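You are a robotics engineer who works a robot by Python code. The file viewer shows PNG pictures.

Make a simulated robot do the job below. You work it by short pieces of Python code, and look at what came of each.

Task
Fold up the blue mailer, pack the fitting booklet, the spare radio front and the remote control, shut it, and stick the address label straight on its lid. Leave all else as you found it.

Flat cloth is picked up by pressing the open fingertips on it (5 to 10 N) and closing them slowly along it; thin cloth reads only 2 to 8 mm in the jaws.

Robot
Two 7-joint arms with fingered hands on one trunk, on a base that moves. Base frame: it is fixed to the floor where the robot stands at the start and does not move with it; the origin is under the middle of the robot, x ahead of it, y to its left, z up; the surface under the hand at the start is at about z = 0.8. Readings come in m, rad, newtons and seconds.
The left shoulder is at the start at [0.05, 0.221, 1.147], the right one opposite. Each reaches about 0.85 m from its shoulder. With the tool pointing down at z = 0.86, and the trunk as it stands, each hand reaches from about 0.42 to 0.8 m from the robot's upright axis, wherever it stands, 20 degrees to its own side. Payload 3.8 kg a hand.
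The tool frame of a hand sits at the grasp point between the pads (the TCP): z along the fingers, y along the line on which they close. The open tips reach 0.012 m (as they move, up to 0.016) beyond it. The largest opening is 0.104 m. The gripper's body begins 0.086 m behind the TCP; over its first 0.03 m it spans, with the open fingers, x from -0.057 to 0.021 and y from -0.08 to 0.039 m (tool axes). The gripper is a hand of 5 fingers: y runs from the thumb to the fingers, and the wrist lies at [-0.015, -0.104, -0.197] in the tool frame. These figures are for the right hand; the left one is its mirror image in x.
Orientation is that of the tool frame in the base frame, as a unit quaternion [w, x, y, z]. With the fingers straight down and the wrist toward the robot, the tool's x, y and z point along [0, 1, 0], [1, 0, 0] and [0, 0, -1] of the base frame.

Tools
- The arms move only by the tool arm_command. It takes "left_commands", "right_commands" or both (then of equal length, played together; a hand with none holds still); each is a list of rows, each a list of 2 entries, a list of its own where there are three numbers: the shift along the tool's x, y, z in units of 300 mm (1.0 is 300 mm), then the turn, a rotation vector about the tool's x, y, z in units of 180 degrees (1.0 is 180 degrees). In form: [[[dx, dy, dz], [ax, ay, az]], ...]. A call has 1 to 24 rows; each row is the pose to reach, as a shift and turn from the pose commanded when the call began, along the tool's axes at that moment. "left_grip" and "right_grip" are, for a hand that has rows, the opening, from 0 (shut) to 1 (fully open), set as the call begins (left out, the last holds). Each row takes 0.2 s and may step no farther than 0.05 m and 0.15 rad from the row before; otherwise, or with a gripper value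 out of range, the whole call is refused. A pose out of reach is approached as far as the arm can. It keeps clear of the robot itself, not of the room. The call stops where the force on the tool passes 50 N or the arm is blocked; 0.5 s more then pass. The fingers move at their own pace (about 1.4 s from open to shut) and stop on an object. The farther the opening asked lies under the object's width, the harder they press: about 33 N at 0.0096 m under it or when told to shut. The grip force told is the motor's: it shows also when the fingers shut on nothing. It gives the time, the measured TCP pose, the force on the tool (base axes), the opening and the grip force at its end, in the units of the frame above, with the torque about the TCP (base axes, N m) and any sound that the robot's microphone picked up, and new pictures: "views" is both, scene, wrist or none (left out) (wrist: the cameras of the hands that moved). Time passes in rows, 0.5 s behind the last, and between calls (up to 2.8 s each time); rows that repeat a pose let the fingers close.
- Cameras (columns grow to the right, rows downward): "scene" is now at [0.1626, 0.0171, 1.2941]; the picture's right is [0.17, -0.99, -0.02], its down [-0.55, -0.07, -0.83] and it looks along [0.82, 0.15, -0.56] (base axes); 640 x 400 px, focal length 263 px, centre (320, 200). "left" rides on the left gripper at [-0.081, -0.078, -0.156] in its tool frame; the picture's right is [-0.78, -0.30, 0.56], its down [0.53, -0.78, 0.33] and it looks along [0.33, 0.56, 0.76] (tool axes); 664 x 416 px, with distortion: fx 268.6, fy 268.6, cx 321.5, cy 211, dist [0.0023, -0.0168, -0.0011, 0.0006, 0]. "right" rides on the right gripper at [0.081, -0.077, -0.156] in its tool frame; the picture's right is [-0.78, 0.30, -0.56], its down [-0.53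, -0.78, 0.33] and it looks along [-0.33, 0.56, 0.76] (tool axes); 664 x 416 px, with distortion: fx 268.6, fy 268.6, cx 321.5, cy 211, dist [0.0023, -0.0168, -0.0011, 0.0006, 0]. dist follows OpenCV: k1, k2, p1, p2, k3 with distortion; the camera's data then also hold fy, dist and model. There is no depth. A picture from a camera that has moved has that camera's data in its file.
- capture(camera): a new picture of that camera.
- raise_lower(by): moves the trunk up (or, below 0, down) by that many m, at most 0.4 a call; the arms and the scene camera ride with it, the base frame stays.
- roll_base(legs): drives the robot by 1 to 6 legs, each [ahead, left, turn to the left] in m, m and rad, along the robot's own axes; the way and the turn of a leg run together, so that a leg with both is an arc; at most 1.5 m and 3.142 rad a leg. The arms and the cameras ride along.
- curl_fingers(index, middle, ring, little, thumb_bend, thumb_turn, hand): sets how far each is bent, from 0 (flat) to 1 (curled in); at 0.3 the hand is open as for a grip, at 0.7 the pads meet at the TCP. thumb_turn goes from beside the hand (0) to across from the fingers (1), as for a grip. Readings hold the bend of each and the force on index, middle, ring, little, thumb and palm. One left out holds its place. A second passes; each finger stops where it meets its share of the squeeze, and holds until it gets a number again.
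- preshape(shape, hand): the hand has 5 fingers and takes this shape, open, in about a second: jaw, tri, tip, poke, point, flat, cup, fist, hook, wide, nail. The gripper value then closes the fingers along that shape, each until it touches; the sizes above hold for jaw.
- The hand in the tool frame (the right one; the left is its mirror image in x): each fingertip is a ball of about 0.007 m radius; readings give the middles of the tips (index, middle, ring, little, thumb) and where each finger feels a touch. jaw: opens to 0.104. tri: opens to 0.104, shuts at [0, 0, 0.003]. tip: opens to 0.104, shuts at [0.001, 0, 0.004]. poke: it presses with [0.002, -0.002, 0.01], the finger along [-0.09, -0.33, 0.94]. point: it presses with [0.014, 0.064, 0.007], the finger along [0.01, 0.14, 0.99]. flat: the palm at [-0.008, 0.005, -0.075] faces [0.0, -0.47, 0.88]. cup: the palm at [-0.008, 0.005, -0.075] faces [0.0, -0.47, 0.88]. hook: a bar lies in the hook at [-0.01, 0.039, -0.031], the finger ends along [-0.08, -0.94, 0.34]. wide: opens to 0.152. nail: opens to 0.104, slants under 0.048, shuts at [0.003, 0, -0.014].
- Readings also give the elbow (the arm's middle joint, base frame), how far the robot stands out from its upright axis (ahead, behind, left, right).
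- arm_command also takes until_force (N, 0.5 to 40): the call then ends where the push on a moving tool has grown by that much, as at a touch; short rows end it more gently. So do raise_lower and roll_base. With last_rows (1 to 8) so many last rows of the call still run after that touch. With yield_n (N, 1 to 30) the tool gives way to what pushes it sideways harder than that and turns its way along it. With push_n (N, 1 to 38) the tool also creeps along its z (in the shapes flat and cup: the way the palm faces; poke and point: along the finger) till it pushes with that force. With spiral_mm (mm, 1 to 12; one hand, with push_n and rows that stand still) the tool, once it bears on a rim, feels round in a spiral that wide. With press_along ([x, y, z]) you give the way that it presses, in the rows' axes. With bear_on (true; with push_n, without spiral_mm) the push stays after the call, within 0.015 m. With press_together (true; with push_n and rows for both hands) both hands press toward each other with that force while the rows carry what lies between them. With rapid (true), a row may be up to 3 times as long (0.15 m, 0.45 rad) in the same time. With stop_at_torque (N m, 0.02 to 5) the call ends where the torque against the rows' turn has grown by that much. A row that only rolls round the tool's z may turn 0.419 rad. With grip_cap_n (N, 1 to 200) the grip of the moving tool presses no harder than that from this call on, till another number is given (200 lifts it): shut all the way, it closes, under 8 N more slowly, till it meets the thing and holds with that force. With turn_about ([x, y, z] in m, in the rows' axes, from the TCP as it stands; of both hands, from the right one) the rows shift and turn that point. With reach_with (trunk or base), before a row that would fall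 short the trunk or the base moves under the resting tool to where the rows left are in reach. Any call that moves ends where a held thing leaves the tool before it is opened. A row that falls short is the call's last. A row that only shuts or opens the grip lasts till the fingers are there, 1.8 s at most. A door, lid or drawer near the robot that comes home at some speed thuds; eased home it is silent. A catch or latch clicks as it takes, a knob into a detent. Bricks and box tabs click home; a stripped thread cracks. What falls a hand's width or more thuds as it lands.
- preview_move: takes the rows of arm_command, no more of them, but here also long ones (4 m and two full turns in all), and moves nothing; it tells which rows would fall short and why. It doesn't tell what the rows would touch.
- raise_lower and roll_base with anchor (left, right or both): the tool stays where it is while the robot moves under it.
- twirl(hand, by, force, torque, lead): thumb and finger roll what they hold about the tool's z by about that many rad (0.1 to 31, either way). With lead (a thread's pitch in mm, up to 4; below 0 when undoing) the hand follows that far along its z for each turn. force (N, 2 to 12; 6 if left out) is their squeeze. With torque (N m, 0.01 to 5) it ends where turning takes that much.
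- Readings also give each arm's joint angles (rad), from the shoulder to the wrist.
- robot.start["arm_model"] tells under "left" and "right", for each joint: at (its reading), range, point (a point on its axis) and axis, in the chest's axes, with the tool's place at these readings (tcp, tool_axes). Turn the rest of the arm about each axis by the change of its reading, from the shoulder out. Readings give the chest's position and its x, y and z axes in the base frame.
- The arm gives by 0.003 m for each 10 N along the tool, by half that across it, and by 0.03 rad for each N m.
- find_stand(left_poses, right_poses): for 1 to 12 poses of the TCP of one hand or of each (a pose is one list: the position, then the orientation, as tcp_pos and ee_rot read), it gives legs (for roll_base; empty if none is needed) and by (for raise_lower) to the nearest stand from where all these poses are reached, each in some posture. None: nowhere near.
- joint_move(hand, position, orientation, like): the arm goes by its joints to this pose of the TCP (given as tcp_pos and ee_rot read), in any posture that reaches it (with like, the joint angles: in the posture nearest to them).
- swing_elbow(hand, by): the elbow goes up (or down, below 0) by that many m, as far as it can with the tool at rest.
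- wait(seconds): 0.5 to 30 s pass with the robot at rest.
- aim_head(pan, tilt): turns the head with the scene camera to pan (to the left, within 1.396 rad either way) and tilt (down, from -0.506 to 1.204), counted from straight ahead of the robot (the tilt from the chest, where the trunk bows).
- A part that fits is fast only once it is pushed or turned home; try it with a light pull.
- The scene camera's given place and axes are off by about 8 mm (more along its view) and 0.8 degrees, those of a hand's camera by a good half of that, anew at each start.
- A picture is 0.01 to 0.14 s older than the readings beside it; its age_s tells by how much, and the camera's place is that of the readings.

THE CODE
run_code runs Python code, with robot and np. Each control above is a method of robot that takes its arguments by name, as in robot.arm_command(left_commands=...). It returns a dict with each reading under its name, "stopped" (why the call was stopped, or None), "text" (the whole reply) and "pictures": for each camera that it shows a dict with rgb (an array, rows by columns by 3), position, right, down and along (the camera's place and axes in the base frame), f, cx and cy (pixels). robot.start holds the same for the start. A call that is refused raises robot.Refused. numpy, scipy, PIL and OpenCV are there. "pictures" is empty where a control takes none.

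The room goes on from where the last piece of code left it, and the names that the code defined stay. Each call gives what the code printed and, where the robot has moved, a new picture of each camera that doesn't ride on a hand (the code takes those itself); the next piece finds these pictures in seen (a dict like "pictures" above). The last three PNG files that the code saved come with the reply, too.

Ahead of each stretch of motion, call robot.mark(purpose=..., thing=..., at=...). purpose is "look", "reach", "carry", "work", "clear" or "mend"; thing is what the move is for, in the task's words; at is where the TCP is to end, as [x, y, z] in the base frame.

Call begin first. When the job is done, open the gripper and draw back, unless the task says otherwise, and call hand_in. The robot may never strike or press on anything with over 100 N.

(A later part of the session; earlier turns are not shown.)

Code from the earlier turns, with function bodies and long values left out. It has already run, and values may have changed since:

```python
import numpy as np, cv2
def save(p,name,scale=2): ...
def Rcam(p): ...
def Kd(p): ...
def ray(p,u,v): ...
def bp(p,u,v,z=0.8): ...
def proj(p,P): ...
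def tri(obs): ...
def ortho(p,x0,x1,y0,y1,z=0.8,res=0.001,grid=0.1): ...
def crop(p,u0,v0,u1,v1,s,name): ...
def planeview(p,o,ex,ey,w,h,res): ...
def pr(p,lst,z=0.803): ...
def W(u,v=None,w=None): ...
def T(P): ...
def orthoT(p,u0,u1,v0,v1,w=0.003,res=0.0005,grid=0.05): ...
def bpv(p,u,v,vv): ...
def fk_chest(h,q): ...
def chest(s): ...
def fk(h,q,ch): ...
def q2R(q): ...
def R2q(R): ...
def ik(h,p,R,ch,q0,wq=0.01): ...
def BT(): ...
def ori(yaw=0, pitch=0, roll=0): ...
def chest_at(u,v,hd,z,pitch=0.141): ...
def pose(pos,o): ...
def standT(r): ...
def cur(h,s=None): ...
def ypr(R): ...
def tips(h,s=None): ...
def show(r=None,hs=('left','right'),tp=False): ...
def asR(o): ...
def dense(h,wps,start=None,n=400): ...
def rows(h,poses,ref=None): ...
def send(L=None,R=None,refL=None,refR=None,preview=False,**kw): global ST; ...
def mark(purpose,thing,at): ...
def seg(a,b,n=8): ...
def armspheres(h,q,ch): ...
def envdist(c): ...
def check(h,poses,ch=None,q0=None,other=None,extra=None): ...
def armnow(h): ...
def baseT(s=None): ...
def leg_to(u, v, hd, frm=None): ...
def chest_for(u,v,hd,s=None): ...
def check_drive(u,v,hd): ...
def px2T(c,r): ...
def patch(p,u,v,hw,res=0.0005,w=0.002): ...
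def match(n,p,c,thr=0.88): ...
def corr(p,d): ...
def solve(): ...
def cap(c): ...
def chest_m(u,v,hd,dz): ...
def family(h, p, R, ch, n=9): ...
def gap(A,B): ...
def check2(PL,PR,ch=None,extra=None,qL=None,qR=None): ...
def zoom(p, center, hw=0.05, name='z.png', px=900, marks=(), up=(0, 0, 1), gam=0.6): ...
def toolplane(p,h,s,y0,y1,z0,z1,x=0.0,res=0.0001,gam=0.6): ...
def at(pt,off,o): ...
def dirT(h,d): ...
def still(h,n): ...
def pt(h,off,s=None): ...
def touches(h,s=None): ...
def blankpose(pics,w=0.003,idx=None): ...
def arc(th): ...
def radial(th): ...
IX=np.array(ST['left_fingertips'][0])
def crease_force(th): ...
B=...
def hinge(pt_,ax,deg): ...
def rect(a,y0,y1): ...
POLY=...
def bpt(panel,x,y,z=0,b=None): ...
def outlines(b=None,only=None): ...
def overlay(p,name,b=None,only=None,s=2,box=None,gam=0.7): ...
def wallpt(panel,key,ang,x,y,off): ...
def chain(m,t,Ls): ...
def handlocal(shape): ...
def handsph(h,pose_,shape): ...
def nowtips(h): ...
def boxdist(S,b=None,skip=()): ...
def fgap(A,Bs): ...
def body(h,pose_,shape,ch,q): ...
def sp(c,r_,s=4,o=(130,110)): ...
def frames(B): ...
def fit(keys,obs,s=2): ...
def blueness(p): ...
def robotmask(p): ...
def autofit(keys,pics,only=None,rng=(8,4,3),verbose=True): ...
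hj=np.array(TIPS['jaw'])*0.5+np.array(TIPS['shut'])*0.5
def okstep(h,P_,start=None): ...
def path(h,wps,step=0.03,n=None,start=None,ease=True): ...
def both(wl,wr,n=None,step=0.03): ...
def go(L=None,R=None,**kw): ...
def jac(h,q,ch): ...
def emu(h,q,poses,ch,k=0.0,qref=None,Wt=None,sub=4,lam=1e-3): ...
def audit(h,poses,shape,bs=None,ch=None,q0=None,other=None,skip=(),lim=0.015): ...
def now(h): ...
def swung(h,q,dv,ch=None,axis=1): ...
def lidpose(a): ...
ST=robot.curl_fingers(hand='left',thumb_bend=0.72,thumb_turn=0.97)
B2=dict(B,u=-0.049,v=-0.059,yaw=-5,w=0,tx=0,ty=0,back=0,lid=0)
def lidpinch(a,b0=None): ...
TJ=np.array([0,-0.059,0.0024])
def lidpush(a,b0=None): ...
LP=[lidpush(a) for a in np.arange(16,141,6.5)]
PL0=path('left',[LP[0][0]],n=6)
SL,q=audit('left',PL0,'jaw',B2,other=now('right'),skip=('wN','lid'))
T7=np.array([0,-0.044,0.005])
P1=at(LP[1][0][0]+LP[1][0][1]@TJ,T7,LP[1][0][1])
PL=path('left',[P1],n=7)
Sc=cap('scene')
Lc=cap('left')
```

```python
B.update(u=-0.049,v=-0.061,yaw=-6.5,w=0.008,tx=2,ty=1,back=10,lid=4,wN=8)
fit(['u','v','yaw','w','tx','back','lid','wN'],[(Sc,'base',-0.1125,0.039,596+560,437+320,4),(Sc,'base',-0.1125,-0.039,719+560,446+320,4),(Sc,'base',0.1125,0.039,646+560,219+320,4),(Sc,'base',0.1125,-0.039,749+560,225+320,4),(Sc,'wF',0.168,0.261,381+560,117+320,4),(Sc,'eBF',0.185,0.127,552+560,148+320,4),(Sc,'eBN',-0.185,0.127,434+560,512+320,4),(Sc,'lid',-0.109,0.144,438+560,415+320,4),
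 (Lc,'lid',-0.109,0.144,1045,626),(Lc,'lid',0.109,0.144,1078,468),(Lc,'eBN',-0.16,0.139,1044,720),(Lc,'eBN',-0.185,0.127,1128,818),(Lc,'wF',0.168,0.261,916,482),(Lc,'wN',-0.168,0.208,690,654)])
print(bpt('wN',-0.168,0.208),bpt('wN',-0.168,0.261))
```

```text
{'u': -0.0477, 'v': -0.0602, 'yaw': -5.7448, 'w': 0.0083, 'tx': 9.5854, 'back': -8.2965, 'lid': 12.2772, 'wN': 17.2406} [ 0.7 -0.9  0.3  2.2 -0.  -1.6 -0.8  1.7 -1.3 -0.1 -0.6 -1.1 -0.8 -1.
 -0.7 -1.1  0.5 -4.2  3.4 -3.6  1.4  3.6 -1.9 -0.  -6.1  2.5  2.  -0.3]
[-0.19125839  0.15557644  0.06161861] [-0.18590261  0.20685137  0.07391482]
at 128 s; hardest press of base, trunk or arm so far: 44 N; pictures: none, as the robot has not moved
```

```python
B2=dict(B,u=-0.048,v=-0.060,yaw=-6,w=0,tx=0,ty=0,back=0,lid=0,wN=0)
def lidpush(a,b0=None):
    b=dict(b0 or B2,back=a);r_=np.interp(a,[15,60,135],[0.16,0.17,0.17])
    return at(bpt('lid',-0.131,0.075+r_,-0.010,b),TJ,(np.interp(a,[15,60,90,135],[14,12,10,0]),np.interp(a,[15,40,65,100,135],[68,73,77,75,46]),0)),b
LP=[lidpush(a) for a in np.arange(27,60,6)]
audit('left',[l[0] for l in LP],'jaw',[l[1] for l in LP],other=now('right'),skip=('wN',))
mark('work','blue mailer',LP[-1][0][0])
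go(L=[l[0] for l in LP],left_grip=1.0);show();print(tips('left')[4],touches('left'),ST['left_joint angles'])
Sc=cap('scene');Lc=cap('left');Rc=cap('right');save(Lc,'l.png');save(Rc,'r.png')
```

```text
left err 0.000 {} min|j6| 0.58 limit j4 0.59 q [-0.07  0.26 -0.25  1.93 -1.87 -0.58  1.94]
t 129.3 stopped: None []
  left [-0.1495  0.1344  0.1953] [12.2 76.1  0.2] F [-1.8  1.3 -2.6] gap 0.0963 ff [0.0, 0.0, 0.0, 0.0, 2.7, 0.0] elb [-0.68  0.2   0.13] [('left_touch', [None, None, None, None, [-0.0061, -0.0532, 0.0033]])]
  right [-0.2907 -0.0247  0.0036] [45.8 76.7 -0.2] F [2.  0.6 5.8] gap 0.0011 ff [17.5, 8.3, 6.9, 0.1, 26.9, 0.1] elb [-0.56 -0.41  0.15] [('right_touch', [[0.0073, 0.0039, 0.0054], [-0.0095, 0.003, 0.0049], [-0.0269, 0.0017, 0.001], None, [0.001, -0.0011, 0.0019]])]
[-0.16112016  0.13180473  0.13961836] [None, None, None, None, [-0.1577, 0.1266, 0.1429]] [-0.072, 0.272, -0.248, 1.929, -1.88, -0.579, 1.955]
at 132 s; hardest press of base, trunk or arm so far: 44 N; pictures: scene, l.png, r.png
```

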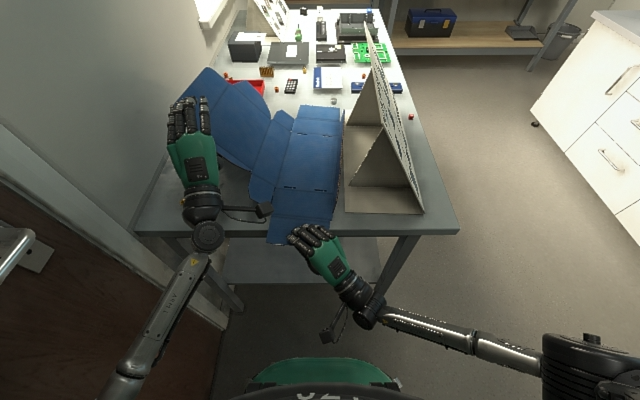

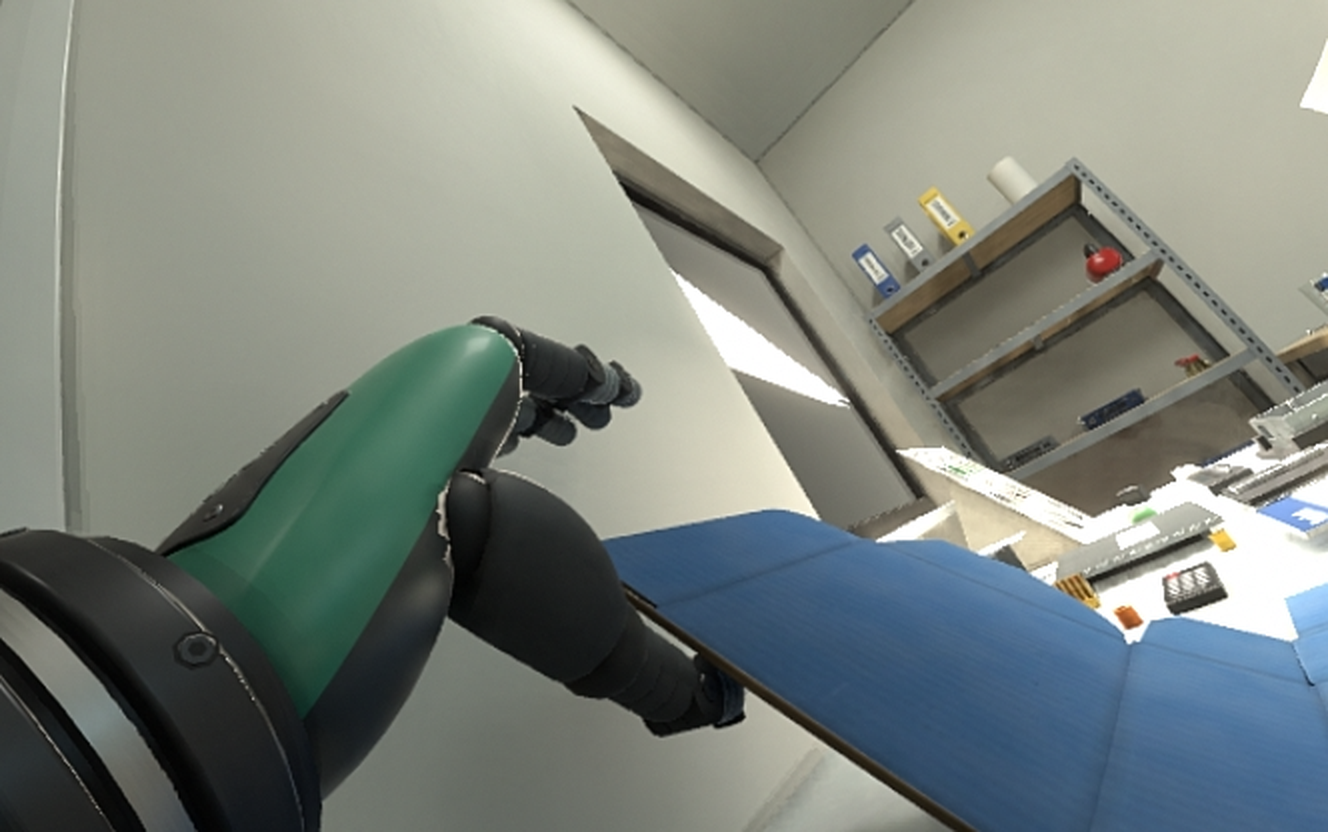

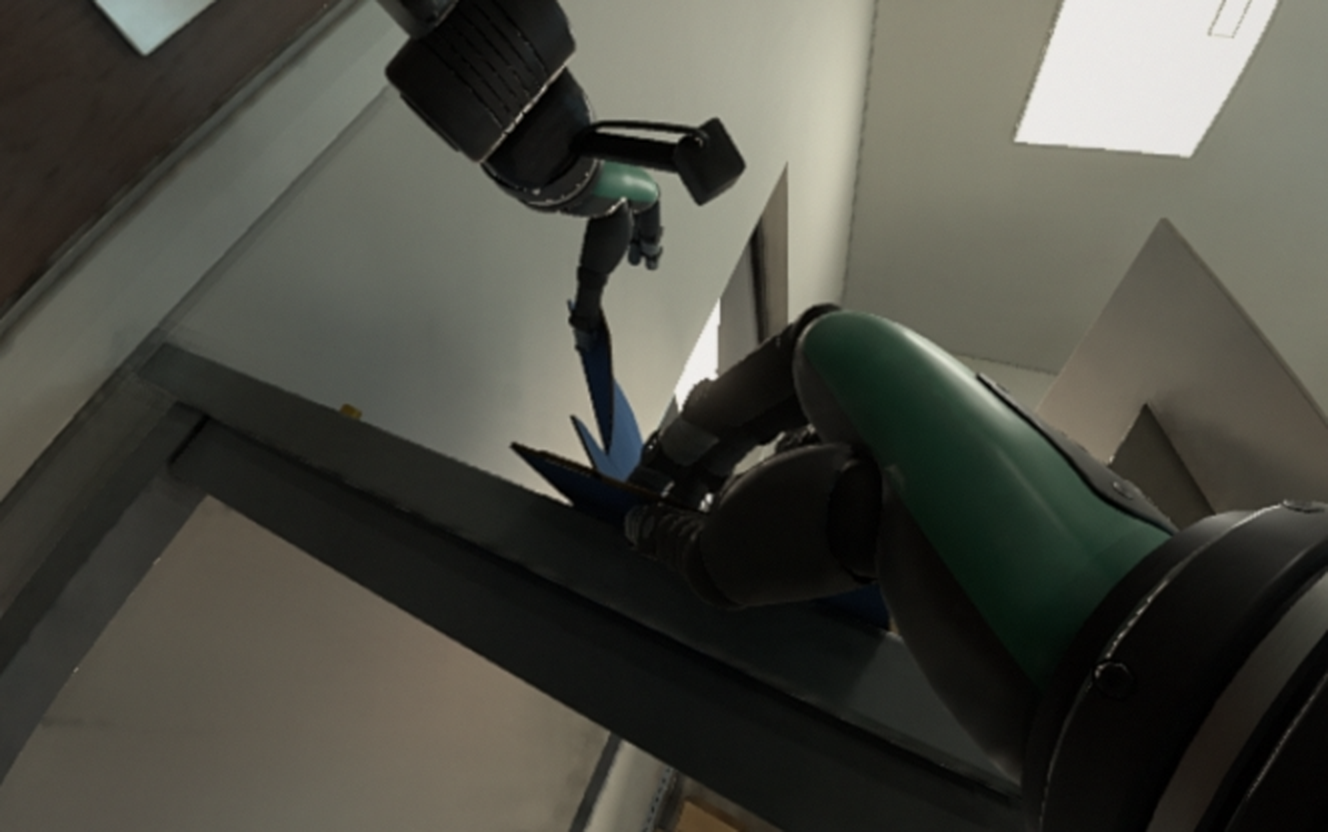

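```python
crop(Sc,150,55,360,255,5,'s.png')
```

```text
at 132 s; hardest press of base, trunk or arm so far: 44 N; pictures: s.png
```

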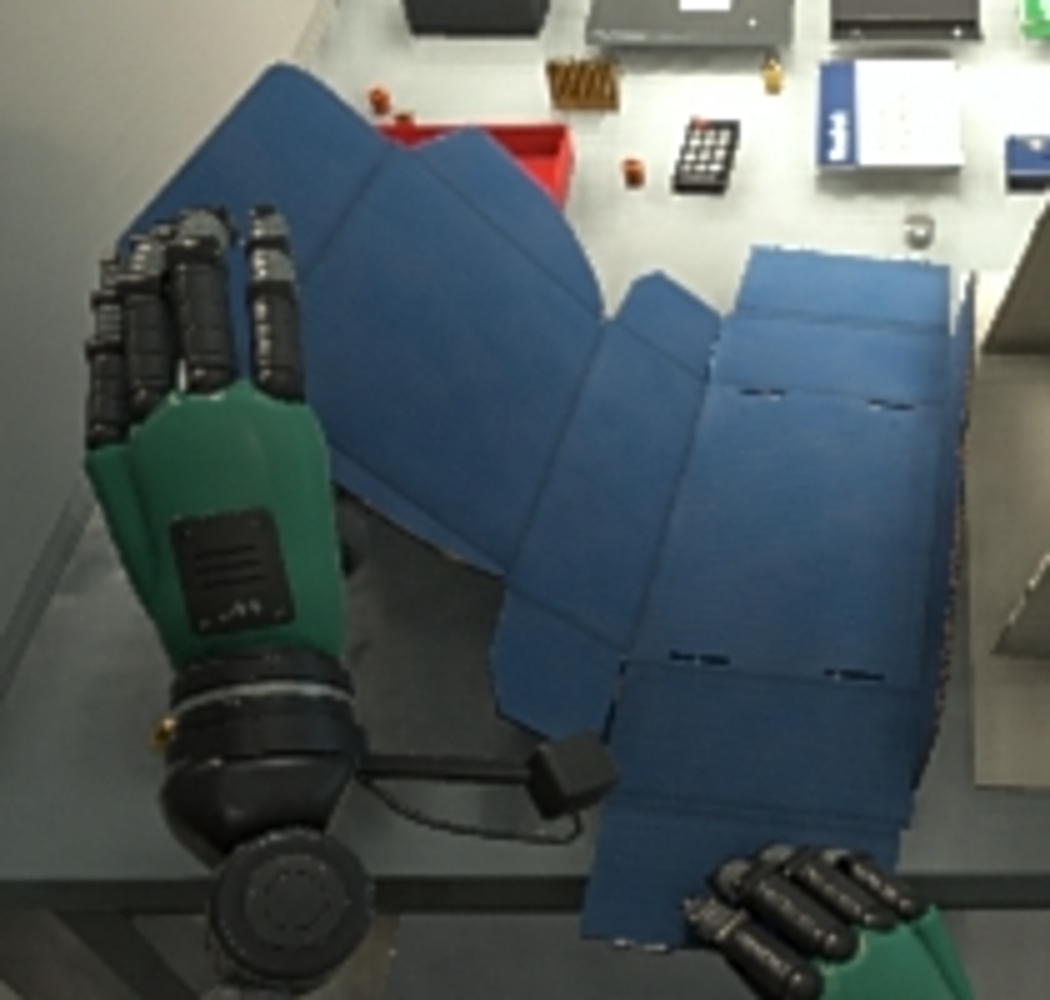

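```python
def S5(panel,x,y,c,r_,o=(150,55),s=5,p=None): return (p or Sc,panel,x,y,c+o[0]*s,r_+o[1]*s,s)
B.update(back=30,lid=15,wN=15,tx=5,ty=3,w=0.012)
fit(['u','v','yaw','w','tx','ty','back','lid'],[S5('base',-0.1125,0.039,700,658),S5('base',-0.1125,-0.039,854,675),S5('base',0.1125,0.039,762,394),S5('base',0.1125,-0.039,891,405),S5('wF',0.168,0.261,470,128),S5('eBF',0.185,0.127,657,271),S5('eBN',-0.185,0.127,500,712),S5('lid',-0.109,0.144,505,575),S5('lid',0.109,0.144,605,320),S5('lid',0.105,0.2885,395,143),S5('s2F',0.264,0.068,753,247),S5('s2F',0.264,-0.068,948,266),
 (Lc,'lid',0.109,0.144,1130,644),(Lc,'lid',0.105,0.2885,868,540),(Lc,'eBF',0.185,0.127,1166,619),(Lc,'lid',-0.105,0.2885,658,603),(Rc,'eBN',-0.185,0.127,573,415)])
```

```text
{'u': -0.043, 'v': -0.0624, 'yaw': -5.5239, 'w': 0.013, 'tx': 4.1905, 'ty': 3.0824, 'back': 30.3885, 'lid': 14.5296} [ 0.5 -0.8  0.5 -0.8 -0.4 -1.3 -1.  -0.7 -0.7 -0.8 -1.7 -0.1 -0.1 -0.2
  0.5  0.6 -1.   0.8 -0.5 -0.8 -1.3  0.9 -1.   1.5 -0.4  0.4 -1.4 -1.6
  2.9 -0.9  0.8  1.  -0.3 -0.6]
at 132 s; hardest press of base, trunk or arm so far: 44 N; pictures: none, as the robot has not moved
```

```python
B2.update(u=-0.046,v=-0.061)
LP=[lidpush(a) for a in np.arange(63,106,6)]
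audit('left',[l[0] for l in LP],'jaw',[l[1] for l in LP],other=now('right'),skip=('wN',))
mark('work','blue mailer',LP[-1][0][0])
go(L=[l[0] for l in LP]);show();print(tips('left')[4],touches('left'),ST['left_joint angles'])
Sc=cap('scene');Lc=cap('left');Rc=cap('right');save(Lc,'l.png');crop(Sc,200,30,410,255,4,'s.png')
```

```text
left err 0.000 {'tuck': (0.003, 'f0tip', 3)} min|j6| 0.44 limit j2 0.33 q [-0.06 -0.07 -0.39  1.98 -1.77 -0.44  1.5 ]
t 135.0 stopped: None []
  left [-0.1553 -0.0064  0.2269] [ 6.6 70.7  0. ] F [-1.8  2.1 -1.3] gap 0.0934 ff [0.0, 0.0, 0.1, 0.0, 1.9, 0.1] elb [-0.63  0.18  0.12] [('left_touch', [None, None, None, None, [-0.0059, -0.0597, 0.0055]])]
  right [-0.2907 -0.0255  0.0011] [46.  76.1 -0.2] F [ 2.  -1.   3.4] gap 0.0011 ff [16.0, 7.2, 5.6, 0.1, 25.4, 0.1] elb [-0.57 -0.41  0.15] [('right_touch', [[0.0059, 0.0024, 0.0038], [-0.0102, 0.0033, 0.0035], [-0.0271, 0.0021, 0.0012], None, [0.0006, -0.0011, 0.0009]])]
[-0.17331112 -0.009546    0.17302191] [None, None, None, None, [-0.169, -0.0139, 0.1687]] [0.098, 0.209, -0.592, 1.983, -1.504, -0.737, 1.452]
at 138 s; hardest press of base, trunk or arm so far: 44 N; pictures: scene, l.png, s.png
```

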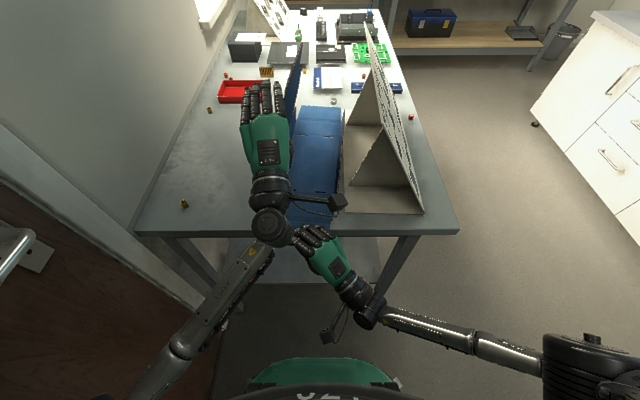

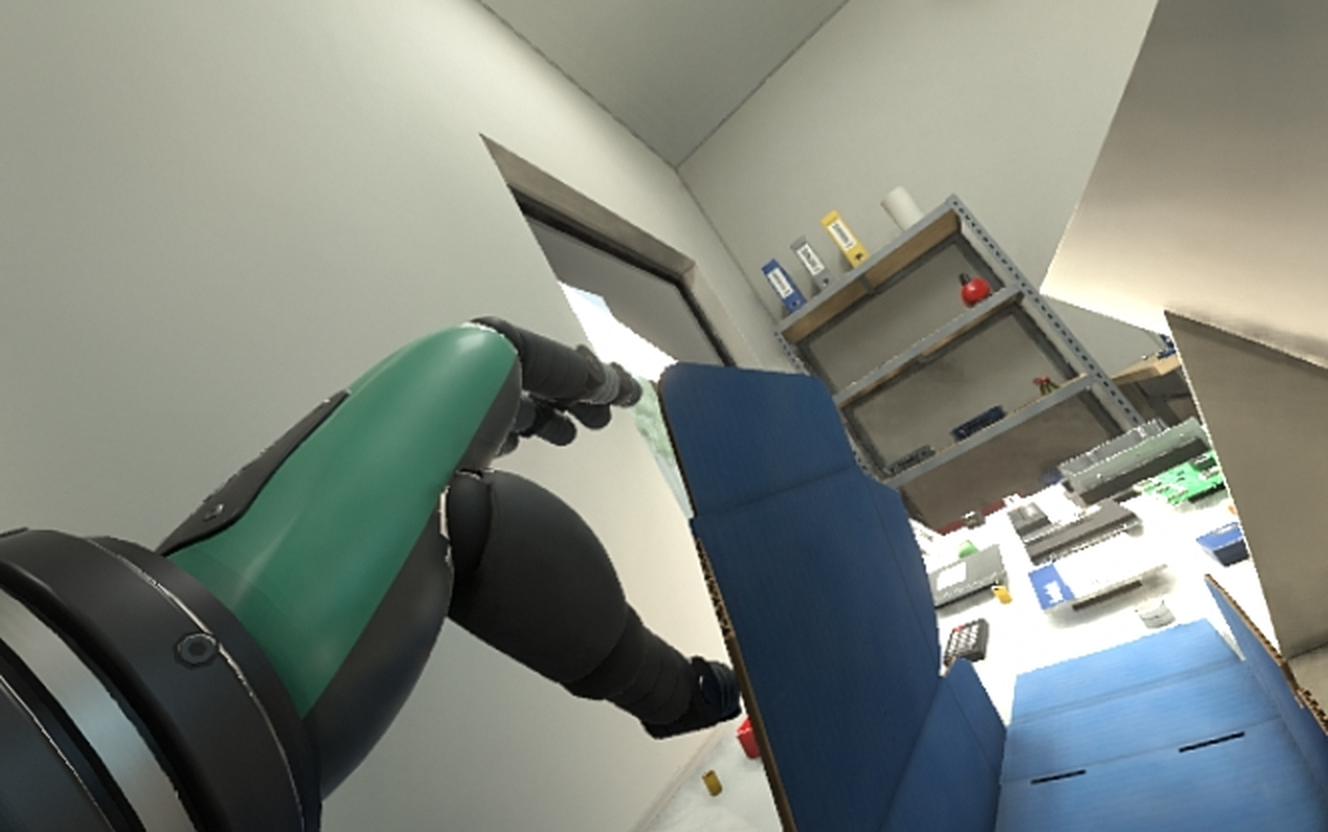

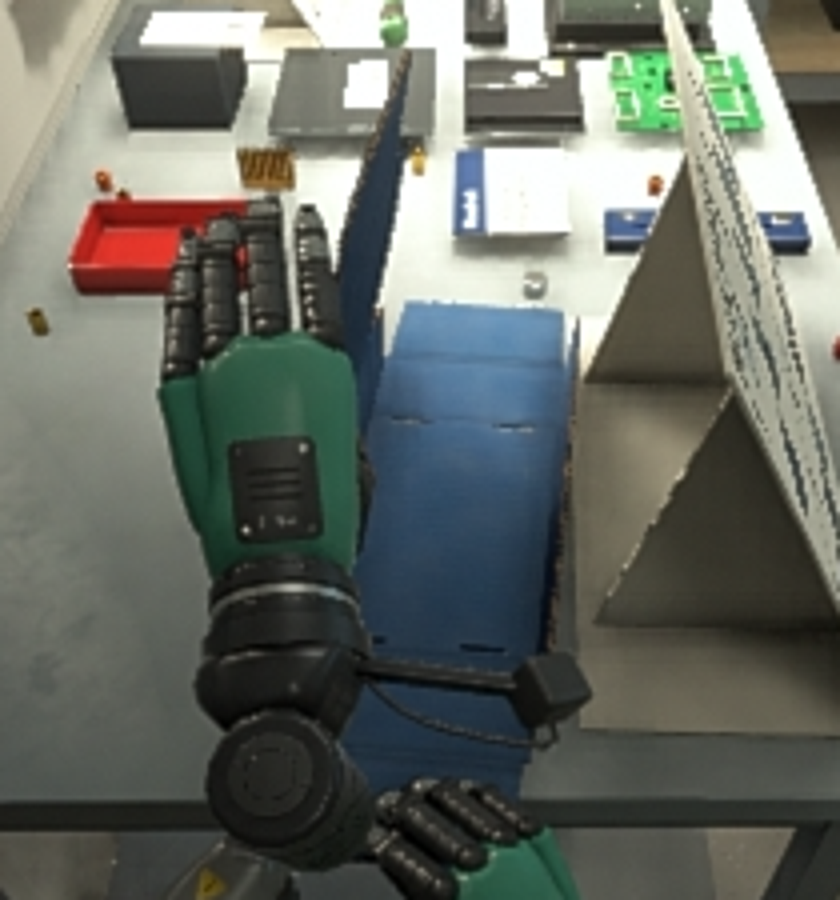

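```python
def lidpush(a,b0=None):
    b=dict(b0 or B2,back=a);r_=np.interp(a,[105,135],[0.17,0.145])
    return at(bpt('lid',-0.128,0.075+r_,-0.010,b),TJ,(np.interp(a,[90,135],[10,0]),np.interp(a,[100,138],[75,44]),0)),b
LP=[lidpush(a) for a in np.linspace(111,145,7)]
audit('left',[l[0] for l in LP],'jaw',[l[1] for l in LP],other=now('right'),skip=('wN',))
mark('work','blue mailer',LP[-1][0][0])
go(L=[l[0] for l in LP]);show();print(tips('left')[4],touches('left'),ST['left_joint angles'])
Sc=cap('scene');Lc=cap('left');Rc=cap('right')
B.update(u=-0.046,v=-0.062,yaw=-6.5,w=0,tx=0,ty=0,back=130,lid=13,wN=15)
overlay(Rc,'r.png');overlay(Sc,'s.png',s=4,box=(240,50,410,255));
```

```text
left err 0.000 {'lid': (0.014, 'thumbtip', 0)} min|j6| 0.71 limit j2 0.43 q [ 0.21  0.03 -0.62  1.83 -0.87 -0.81  0.91]
t 140.5 stopped: None []
  left [-0.1376 -0.0857  0.135 ] [ 0.2 44.3 -0.1] F [-1.   1.3  2.2] gap 0.0919 ff [0.0, 0.1, 0.0, 0.0, 2.2, 0.0] elb [-0.57  0.17  0.14] [('left_touch', [None, None, None, None, [-0.0047, -0.0603, 0.0081]])]
  right [-0.2909 -0.0256  0.0011] [46.1 76.  -0.2] F [ 1.  -1.6  3.8] gap 0.0011 ff [16.1, 7.1, 5.6, 0.0, 25.5, 0.0] elb [-0.56 -0.41  0.15] [('right_touch', [[0.0063, 0.0031, 0.0037], [-0.0095, 0.0035, 0.0037], [-0.0282, 0.0022, 0.0004], None, [-0.0002, -0.0012, 0.0004]])]
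[-0.17668329 -0.08781989  0.09612527] [None, None, None, None, [-0.1752, -0.0906, 0.0871]] [0.347, 0.197, -0.792, 1.827, -0.808, -0.965, 1.089]
at 143 s; hardest press of base, trunk or arm so far: 44 N; pictures: scene, r.png, s.png
```

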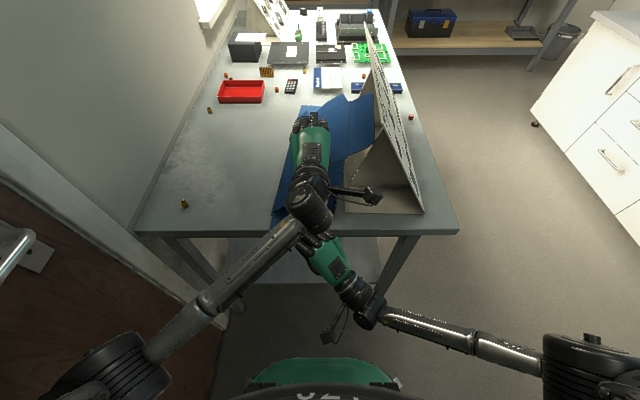

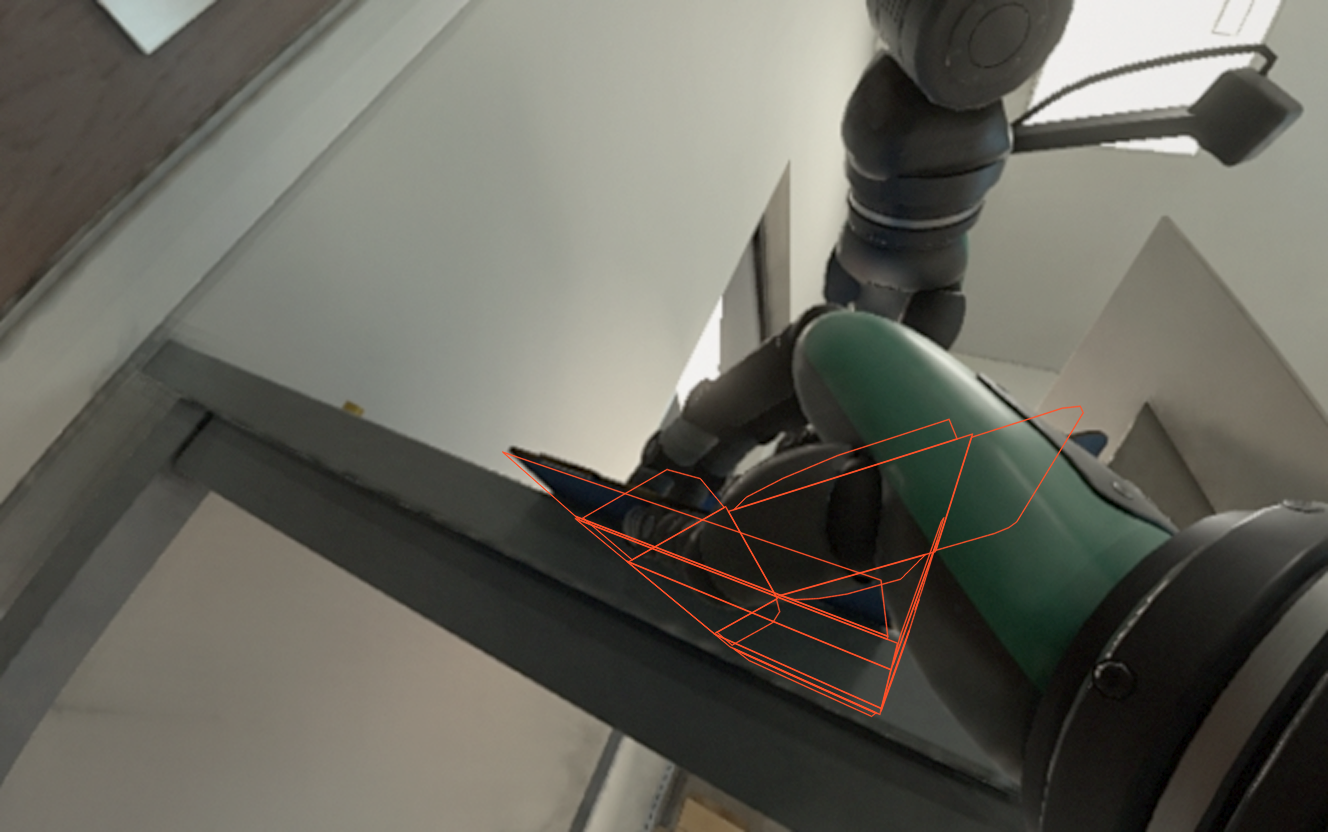

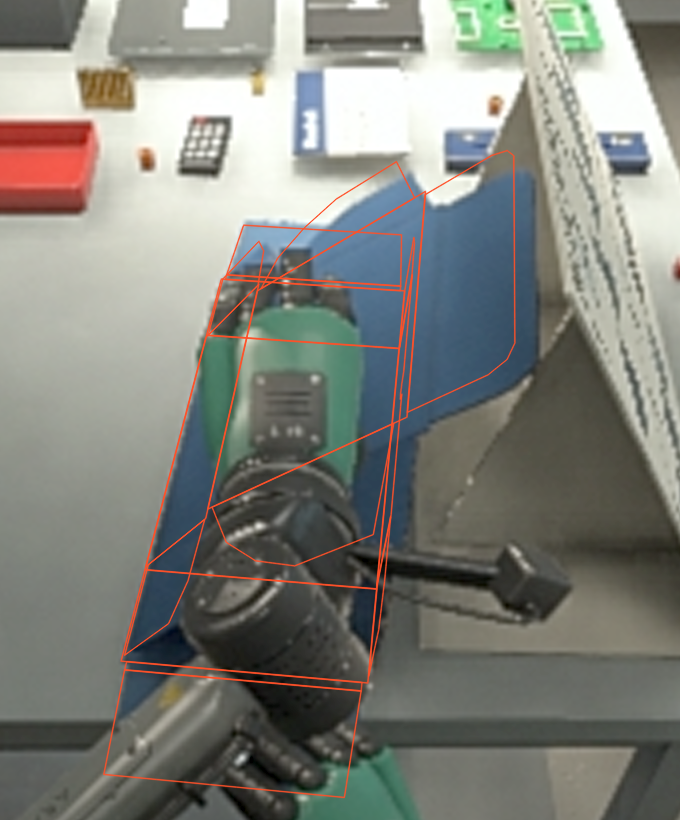

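```python
def lidback(a):
    b=dict(B2,back=a)
    return at(bpt('lid',np.interp(a,[70,95],[-0.17,-0.128]),0.075+0.145,-0.010,b),TJ,(np.interp(a,[80,135],[4,0]),np.interp(a,[75,138],[56,44]),0))
PL=[lidback(a) for a in np.linspace(136,70,8)]
audit('left',PL,'jaw',dict(B2,back=86,lid=5),other=now('right'),skip=('wN','lid','tuck'))
mark('clear','blue mailer',PL[-1][0])
go(L=PL);show();print(ST['left_joint angles'])
Sc=cap('scene');Lc=cap('left');Rc=cap('right')
B.update(back=88,lid=4,wN=4)
overlay(Lc,'l.png');overlay(Sc,'s.png',s=4,box=(200,30,410,255));
```

```text
left err 0.000 {'wall': (0.002, 'elbow', 7), 'handle': (0.03, 'elbow', 4)} min|j6| 0.78 limit j4 0.34 q [ 0.03  0.63 -0.47  2.18 -0.9  -0.78  1.33]
t 146.1 stopped: None []
  left [-0.1642  0.0917  0.1832] [ 3.5 55.9 -0.4] F [ 0.5 -0.6 -1. ] gap 0.0991 ff [0.0, 0.0, 0.1, 0.0, 0.1, 0.0] elb [-0.65  0.29  0.17] []
  right [-0.2912 -0.0252  0.0012] [46.1 76.1 -0.1] F [-0.1 -0.5  3.5] gap 0.0003 ff [16.4, 5.4, 6.1, 0.0, 24.4, 0.1] elb [-0.56 -0.41  0.15] [('right_touch', [[0.006, 0.0026, 0.0035], [-0.0117, 0.002, 0.0041], [-0.0265, 0.001, 0.0004], None, [0.0003, -0.0005, 0.0011]])]
[0.042, 0.632, -0.468, 2.166, -0.881, -0.775, 1.333]
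at 146 s; hardest press of base, trunk or arm so far: 44 N; pictures: scene, l.png, s.png
```

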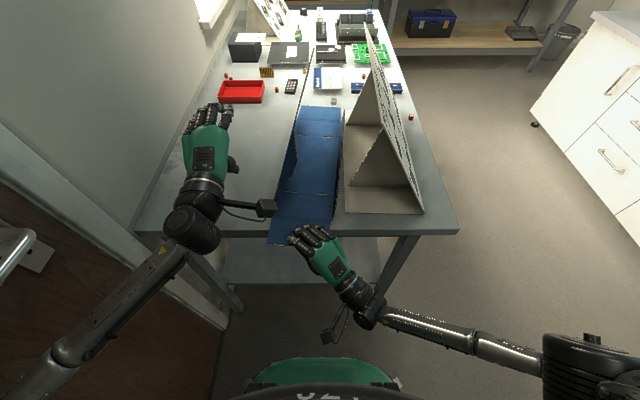

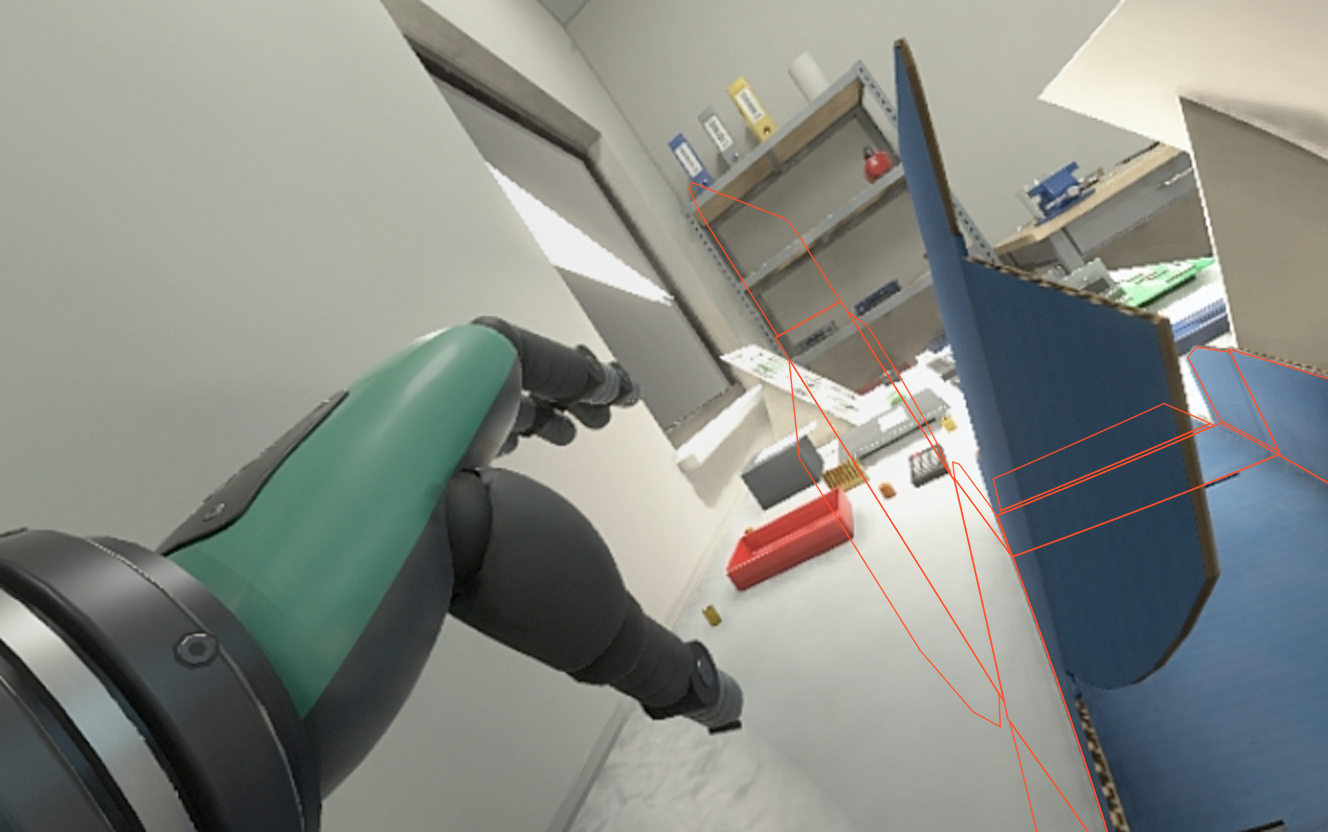

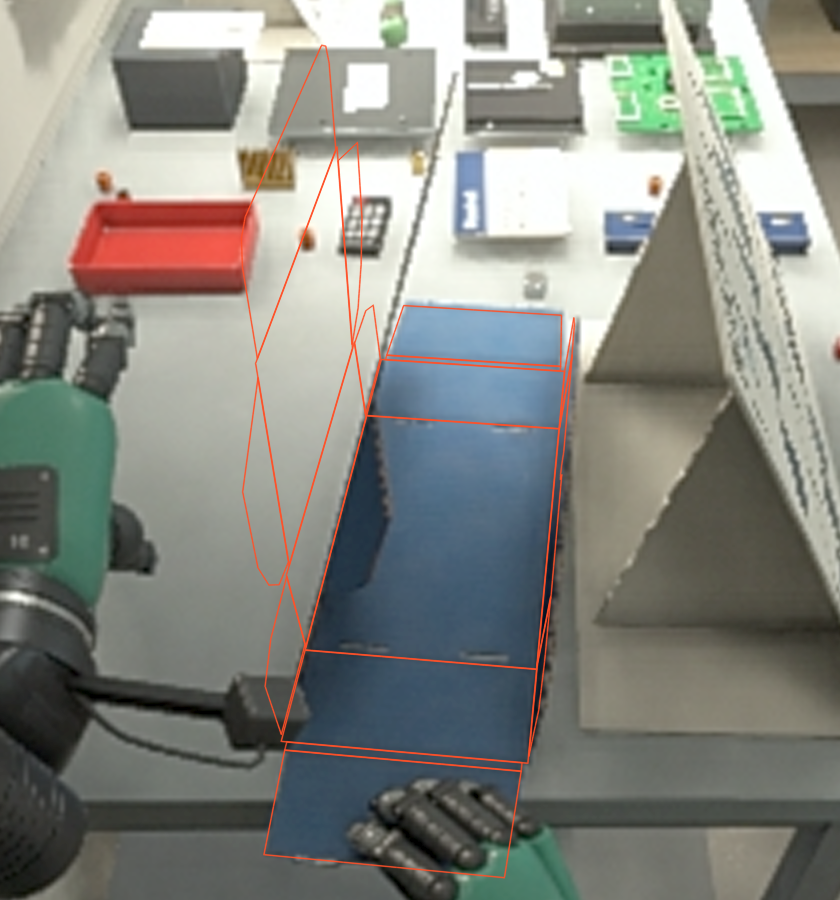

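```python
B.update(back=103,lid=0,wN=30)
fit(['back','lid','wN','tuck'],[(Lc,'tuck',-0.098,0.349,900,41),(Lc,'lid',-0.105,0.2885,962,237),(Lc,'wN',-0.168,0.261,1166,320),(Lc,'wN',-0.168,0.208,1214,577),(Lc,'lid',-0.109,0.144,1074,678),(Sc,'tuck',0.098,0.349,457+800,72+120,4),(Sc,'wN',-0.168,0.261,392+800,518+120,4)])
_audit=audit
import io,contextlib,ast
def audit(h,poses,shape,*a,**k):
    buf=io.StringIO()
    with contextlib.redirect_stdout(buf): r=_audit(h,poses,shape,*a,**k)
    s=buf.getvalue();print(s,end='');D=ast.literal_eval(s[s.index('{'):s.rindex('}')+1])
    global BAD
    BAD=[(k_,v) for k_,v in D.items() if (k_ in ('wall','handle') and v[0]<0.025) or (k_ in ('card','post','other') and v[0]<0.008)]
    return r
def safe(h,poses,shape,*a,**k):
    r=audit(h,poses,shape,*a,**k)
    if BAD: raise RuntimeError(str(BAD))
    return r
from scipy.optimize import minimize
PE={k:(np.array(v),np.roll(np.array(v),-1,0)) for k,v in POLY.items()}
def polyd(k,C):
    a,b_=PE[k];d=b_-a;P_=C[:,None,:2]-a[None];t=np.clip((P_*d).sum(2)/(d*d).sum(1),0,1);e=np.linalg.norm(P_-t[...,None]*d,axis=2).min(1)
    cr=((a[None,:,1]>C[:,None,1])!=(b_[None,:,1]>C[:,None,1]))&(C[:,None,0]<a[None,:,0]+(C[:,None,1]-a[None,:,1])*d[:,0]/np.where(d[:,1]==0,1e-12,d[:,1]))
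    return np.hypot(np.where(cr.sum(1)%2==1,0,e),C[:,2])-0.0015
def envv(C):
    u,v,w=C.T;a=np.array([-0.34,0.0]);b=np.array([-0.2,0.278]);x=C[:,1:]-a;t=np.clip(x@(b-a)/((b-a)@(b-a)),0,1)
    card=np.hypot(np.linalg.norm(x-t[:,None]*(b-a),axis=1),u-np.clip(u,-0.215,0.2))
    rib=np.hypot(np.minimum(abs(u+0.135),abs(u-0.115)),np.maximum(0,((v+0.163)*0.2+w*0.077)/0.214))
    tab=np.linalg.norm(np.stack([u-np.clip(u,-0.265,1.3),w-np.clip(w,-0.04,0)],1),axis=1)
    return np.minimum.reduce([card-0.01,rib,tab,0.345-v-0.01])
def clear_(h,ps,shape,b,other,free):
    S=handlocal(shape);sx=np.array([1 if h=='right' else -1,1,1]);C=ps[0]+(np.array([s[0] for s in S])*sx)@ps[1].T;r_=np.array([s[1] for s in S]);nm=np.array([s[2] for s in S])
    d=[envv(C)-r_]
    for k,M in frames(b).items():
        x=polyd(k,(C-M[:3,3])@M[:3,:3])-r_
        for n_,k_ in free:
            if k_==k or k_=='*': x[nm==n_]=1
        d.append(x)
    if other is not None:
        o=np.array([s[0] for s in other]);d.append((np.linalg.norm(C[:,None]-o[None],axis=2)-np.array([s[1] for s in other])).min(1)-r_-0.008)
    return np.concatenate(d)
def bestori(h,pts_,bs,off,shape,o0,other=None,free=(),lin=True,reg=0.00004,want=0.012):
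    # orientation (yaw,pitch,roll) changing linearly along the points, for the most clearance
    n=len(pts_);ts=np.linspace(0,1,n)
    def os_(x): return [x[:3]+(x[3:]-x[:3])*t if lin else x for t in ts]
    def f(x):
        c=sum((np.maximum(0,want-clear_(h,at(p,off,o),shape,b,other,free))**2).sum() for p,b,o in zip(pts_,bs,os_(x)))
        return np.sqrt(c+1e-8)+reg*np.linalg.norm(x-x0)+(reg*np.linalg.norm(x[3:]-x[:3]) if lin else 0)
    x0=np.array(list(o0)*(2 if lin and len(o0)==3 else 1),float)
    r=minimize(f,x0,method='Powell',options=dict(xtol=0.05,ftol=0.02,maxfev=260,direc=np.eye(len(x0))*8))
    P_=[at(p,off,o) for p,o in zip(pts_,os_(r.x))]
    print('ori',r.x.round(0),'clear',[round(float(clear_(h,ps,shape,b,other,free).min()),3) for ps,b in zip(P_,bs)]);return P_,r.x
Bq=dict(B,back=85,lid=0,wN=15,tuck=0,front=85);SRn=now('right')
def earpts(key,sx,sy,angs,b0,rad=0.052,hh=0.047):
    bs=[dict(b0,**{key:a}) for a in angs];return [bpt(key,sx*(0.1145+rad),sy*(0.075+hh),-0.0085,b) for b in bs],bs
pB,bB=earpts('eBN',-1,1,[0,25,50,75,100,122],Bq)
bestori('left',pB,bB,IX,'point',(50,-10,0),SRn,[('f0tip','eBN')])
pF,bF=earpts('eFN',-1,-1,[0,25,50,75,100,122],dict(Bq,eBN=80))
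bestori('left',pF,bF,IX,'point',(15,-15,0),SRn,[('f0tip','eFN')]);
```

```text
{'back': 105.5814, 'lid': 0.5373, 'wN': 23.365, 'tuck': 1.7151} [ 0.5  0.7 -3.8  5.7  1.5  7.7  4.9  9.8  1.2  8.4 -0.7  0.1 -1.  -0.6]
ori [ 36. -27. -41.  95.   1. -43.] clear [0.014, 0.013, 0.013, 0.012, 0.012, 0.012]
ori [ 10.  10.  43.  25.  17. -32.] clear [0.011, 0.005, 0.002, 0.003, 0.006, 0.011]
at 146 s; hardest press of base, trunk or arm so far: 44 N; pictures: none, as the robot has not moved
```

```python
import inspect
print(B)
show()
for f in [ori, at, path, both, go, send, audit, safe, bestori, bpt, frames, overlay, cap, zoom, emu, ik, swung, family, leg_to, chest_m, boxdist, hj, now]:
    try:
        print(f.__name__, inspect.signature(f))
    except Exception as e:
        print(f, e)
ps=cap('scene'); pl=cap('left'); pr=cap('right')
overlay(ps,'s.png',2); overlay(pl,'l.png',2); overlay(pr,'r.png',2)
```

```text
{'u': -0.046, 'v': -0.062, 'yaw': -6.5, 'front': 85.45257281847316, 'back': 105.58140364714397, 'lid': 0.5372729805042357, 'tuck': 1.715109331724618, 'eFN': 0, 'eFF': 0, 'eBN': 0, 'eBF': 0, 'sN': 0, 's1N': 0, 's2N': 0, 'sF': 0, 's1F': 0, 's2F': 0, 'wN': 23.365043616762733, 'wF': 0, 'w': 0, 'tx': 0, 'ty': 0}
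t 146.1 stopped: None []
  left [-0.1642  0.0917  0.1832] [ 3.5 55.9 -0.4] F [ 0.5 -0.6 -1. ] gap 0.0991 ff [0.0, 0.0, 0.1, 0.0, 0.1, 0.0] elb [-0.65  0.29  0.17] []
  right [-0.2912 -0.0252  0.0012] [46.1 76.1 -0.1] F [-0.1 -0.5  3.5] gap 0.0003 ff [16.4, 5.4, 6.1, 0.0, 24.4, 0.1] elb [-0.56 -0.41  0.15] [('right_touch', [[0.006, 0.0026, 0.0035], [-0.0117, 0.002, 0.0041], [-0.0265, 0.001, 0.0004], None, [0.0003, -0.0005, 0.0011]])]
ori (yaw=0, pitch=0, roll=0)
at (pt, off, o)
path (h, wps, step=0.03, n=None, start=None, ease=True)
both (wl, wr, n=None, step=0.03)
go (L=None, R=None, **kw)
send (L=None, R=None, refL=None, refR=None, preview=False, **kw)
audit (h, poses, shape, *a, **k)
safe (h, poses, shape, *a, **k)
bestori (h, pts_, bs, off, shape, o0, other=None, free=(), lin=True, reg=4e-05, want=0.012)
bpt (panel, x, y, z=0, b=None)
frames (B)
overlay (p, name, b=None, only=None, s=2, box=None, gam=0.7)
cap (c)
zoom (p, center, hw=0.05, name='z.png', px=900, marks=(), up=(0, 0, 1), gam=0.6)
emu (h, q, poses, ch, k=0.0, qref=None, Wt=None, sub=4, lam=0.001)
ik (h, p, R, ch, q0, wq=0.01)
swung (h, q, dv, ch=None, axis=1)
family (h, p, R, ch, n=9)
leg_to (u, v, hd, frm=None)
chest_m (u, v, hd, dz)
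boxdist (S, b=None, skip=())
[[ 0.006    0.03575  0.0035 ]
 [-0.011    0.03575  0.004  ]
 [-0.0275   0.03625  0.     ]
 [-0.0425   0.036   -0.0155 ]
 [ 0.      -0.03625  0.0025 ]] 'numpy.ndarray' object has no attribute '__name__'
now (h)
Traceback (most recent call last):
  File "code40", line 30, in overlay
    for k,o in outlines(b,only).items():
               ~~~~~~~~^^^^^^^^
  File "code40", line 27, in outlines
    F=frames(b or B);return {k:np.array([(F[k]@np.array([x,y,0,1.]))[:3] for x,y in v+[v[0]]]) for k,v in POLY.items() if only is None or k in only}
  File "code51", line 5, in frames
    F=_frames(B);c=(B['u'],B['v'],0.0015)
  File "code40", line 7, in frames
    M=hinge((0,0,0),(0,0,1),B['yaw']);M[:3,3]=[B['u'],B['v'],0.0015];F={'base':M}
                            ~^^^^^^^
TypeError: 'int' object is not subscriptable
at 146 s; hardest press of base, trunk or arm so far: 44 N; pictures: none, as the robot has not moved
```

```python
overlay(ps,'s.png'); overlay(pl,'l.png'); overlay(pr,'r.png')
print(POLY)
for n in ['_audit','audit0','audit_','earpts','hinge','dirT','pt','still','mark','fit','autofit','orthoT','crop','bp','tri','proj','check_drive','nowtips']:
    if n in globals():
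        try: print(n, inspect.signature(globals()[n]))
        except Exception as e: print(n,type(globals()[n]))
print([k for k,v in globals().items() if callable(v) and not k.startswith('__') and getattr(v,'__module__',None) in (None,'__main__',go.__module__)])
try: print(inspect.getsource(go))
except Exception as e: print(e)
```

```text
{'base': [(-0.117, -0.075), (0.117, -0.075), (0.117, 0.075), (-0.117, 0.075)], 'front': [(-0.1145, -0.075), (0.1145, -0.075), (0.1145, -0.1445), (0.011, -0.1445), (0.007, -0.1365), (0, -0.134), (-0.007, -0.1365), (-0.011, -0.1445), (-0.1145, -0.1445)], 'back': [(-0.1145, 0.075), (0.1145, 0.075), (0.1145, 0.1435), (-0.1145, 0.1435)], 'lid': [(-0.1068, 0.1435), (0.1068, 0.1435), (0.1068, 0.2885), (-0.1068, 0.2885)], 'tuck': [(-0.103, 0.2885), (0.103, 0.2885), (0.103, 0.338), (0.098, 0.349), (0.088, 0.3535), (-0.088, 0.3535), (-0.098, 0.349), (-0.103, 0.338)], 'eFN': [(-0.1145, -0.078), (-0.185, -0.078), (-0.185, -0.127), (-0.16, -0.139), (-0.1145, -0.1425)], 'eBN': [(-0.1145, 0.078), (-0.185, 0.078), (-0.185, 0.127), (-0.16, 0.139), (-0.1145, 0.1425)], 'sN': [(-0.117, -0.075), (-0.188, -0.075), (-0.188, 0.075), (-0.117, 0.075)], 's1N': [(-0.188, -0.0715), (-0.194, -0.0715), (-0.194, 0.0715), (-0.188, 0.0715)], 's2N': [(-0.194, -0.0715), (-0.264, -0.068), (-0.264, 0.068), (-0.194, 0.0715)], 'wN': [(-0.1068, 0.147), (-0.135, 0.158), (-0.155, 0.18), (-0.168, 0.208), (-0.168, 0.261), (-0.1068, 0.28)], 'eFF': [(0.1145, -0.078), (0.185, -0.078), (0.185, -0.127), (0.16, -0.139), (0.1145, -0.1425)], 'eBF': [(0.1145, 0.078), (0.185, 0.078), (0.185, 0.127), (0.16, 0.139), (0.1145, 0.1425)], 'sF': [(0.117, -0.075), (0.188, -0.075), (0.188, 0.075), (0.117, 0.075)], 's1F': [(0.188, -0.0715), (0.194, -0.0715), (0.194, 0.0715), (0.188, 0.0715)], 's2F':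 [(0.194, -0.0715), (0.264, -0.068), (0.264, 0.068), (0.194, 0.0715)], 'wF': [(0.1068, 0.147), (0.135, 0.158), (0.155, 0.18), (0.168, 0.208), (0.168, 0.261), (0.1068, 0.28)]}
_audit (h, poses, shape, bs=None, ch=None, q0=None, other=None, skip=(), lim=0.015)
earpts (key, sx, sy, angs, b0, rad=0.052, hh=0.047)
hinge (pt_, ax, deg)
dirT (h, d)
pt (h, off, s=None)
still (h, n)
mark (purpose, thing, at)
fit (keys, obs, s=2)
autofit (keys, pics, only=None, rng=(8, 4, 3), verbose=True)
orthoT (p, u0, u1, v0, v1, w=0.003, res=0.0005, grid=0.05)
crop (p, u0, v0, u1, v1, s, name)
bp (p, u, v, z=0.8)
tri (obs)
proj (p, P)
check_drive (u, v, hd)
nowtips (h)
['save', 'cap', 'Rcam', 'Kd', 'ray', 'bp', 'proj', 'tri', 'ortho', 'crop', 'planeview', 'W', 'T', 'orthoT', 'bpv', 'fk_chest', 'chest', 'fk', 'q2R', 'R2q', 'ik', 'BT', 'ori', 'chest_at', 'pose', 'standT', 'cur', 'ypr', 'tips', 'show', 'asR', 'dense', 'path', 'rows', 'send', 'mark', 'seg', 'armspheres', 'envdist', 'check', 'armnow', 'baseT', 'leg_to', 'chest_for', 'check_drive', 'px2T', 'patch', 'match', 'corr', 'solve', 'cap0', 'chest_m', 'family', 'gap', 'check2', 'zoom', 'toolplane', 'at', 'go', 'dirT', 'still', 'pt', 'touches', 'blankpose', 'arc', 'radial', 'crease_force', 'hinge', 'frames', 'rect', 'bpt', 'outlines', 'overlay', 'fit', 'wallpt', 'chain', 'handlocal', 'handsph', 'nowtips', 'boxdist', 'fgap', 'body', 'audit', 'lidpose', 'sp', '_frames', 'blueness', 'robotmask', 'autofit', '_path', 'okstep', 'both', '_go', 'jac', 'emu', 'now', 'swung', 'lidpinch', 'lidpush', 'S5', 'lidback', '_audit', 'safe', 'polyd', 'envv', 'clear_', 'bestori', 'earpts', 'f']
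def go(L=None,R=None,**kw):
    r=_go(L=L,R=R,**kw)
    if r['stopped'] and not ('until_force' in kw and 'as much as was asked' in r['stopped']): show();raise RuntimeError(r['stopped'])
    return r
at 146 s; hardest press of base, trunk or arm so far: 44 N; pictures: s.png, l.png, r.png
```

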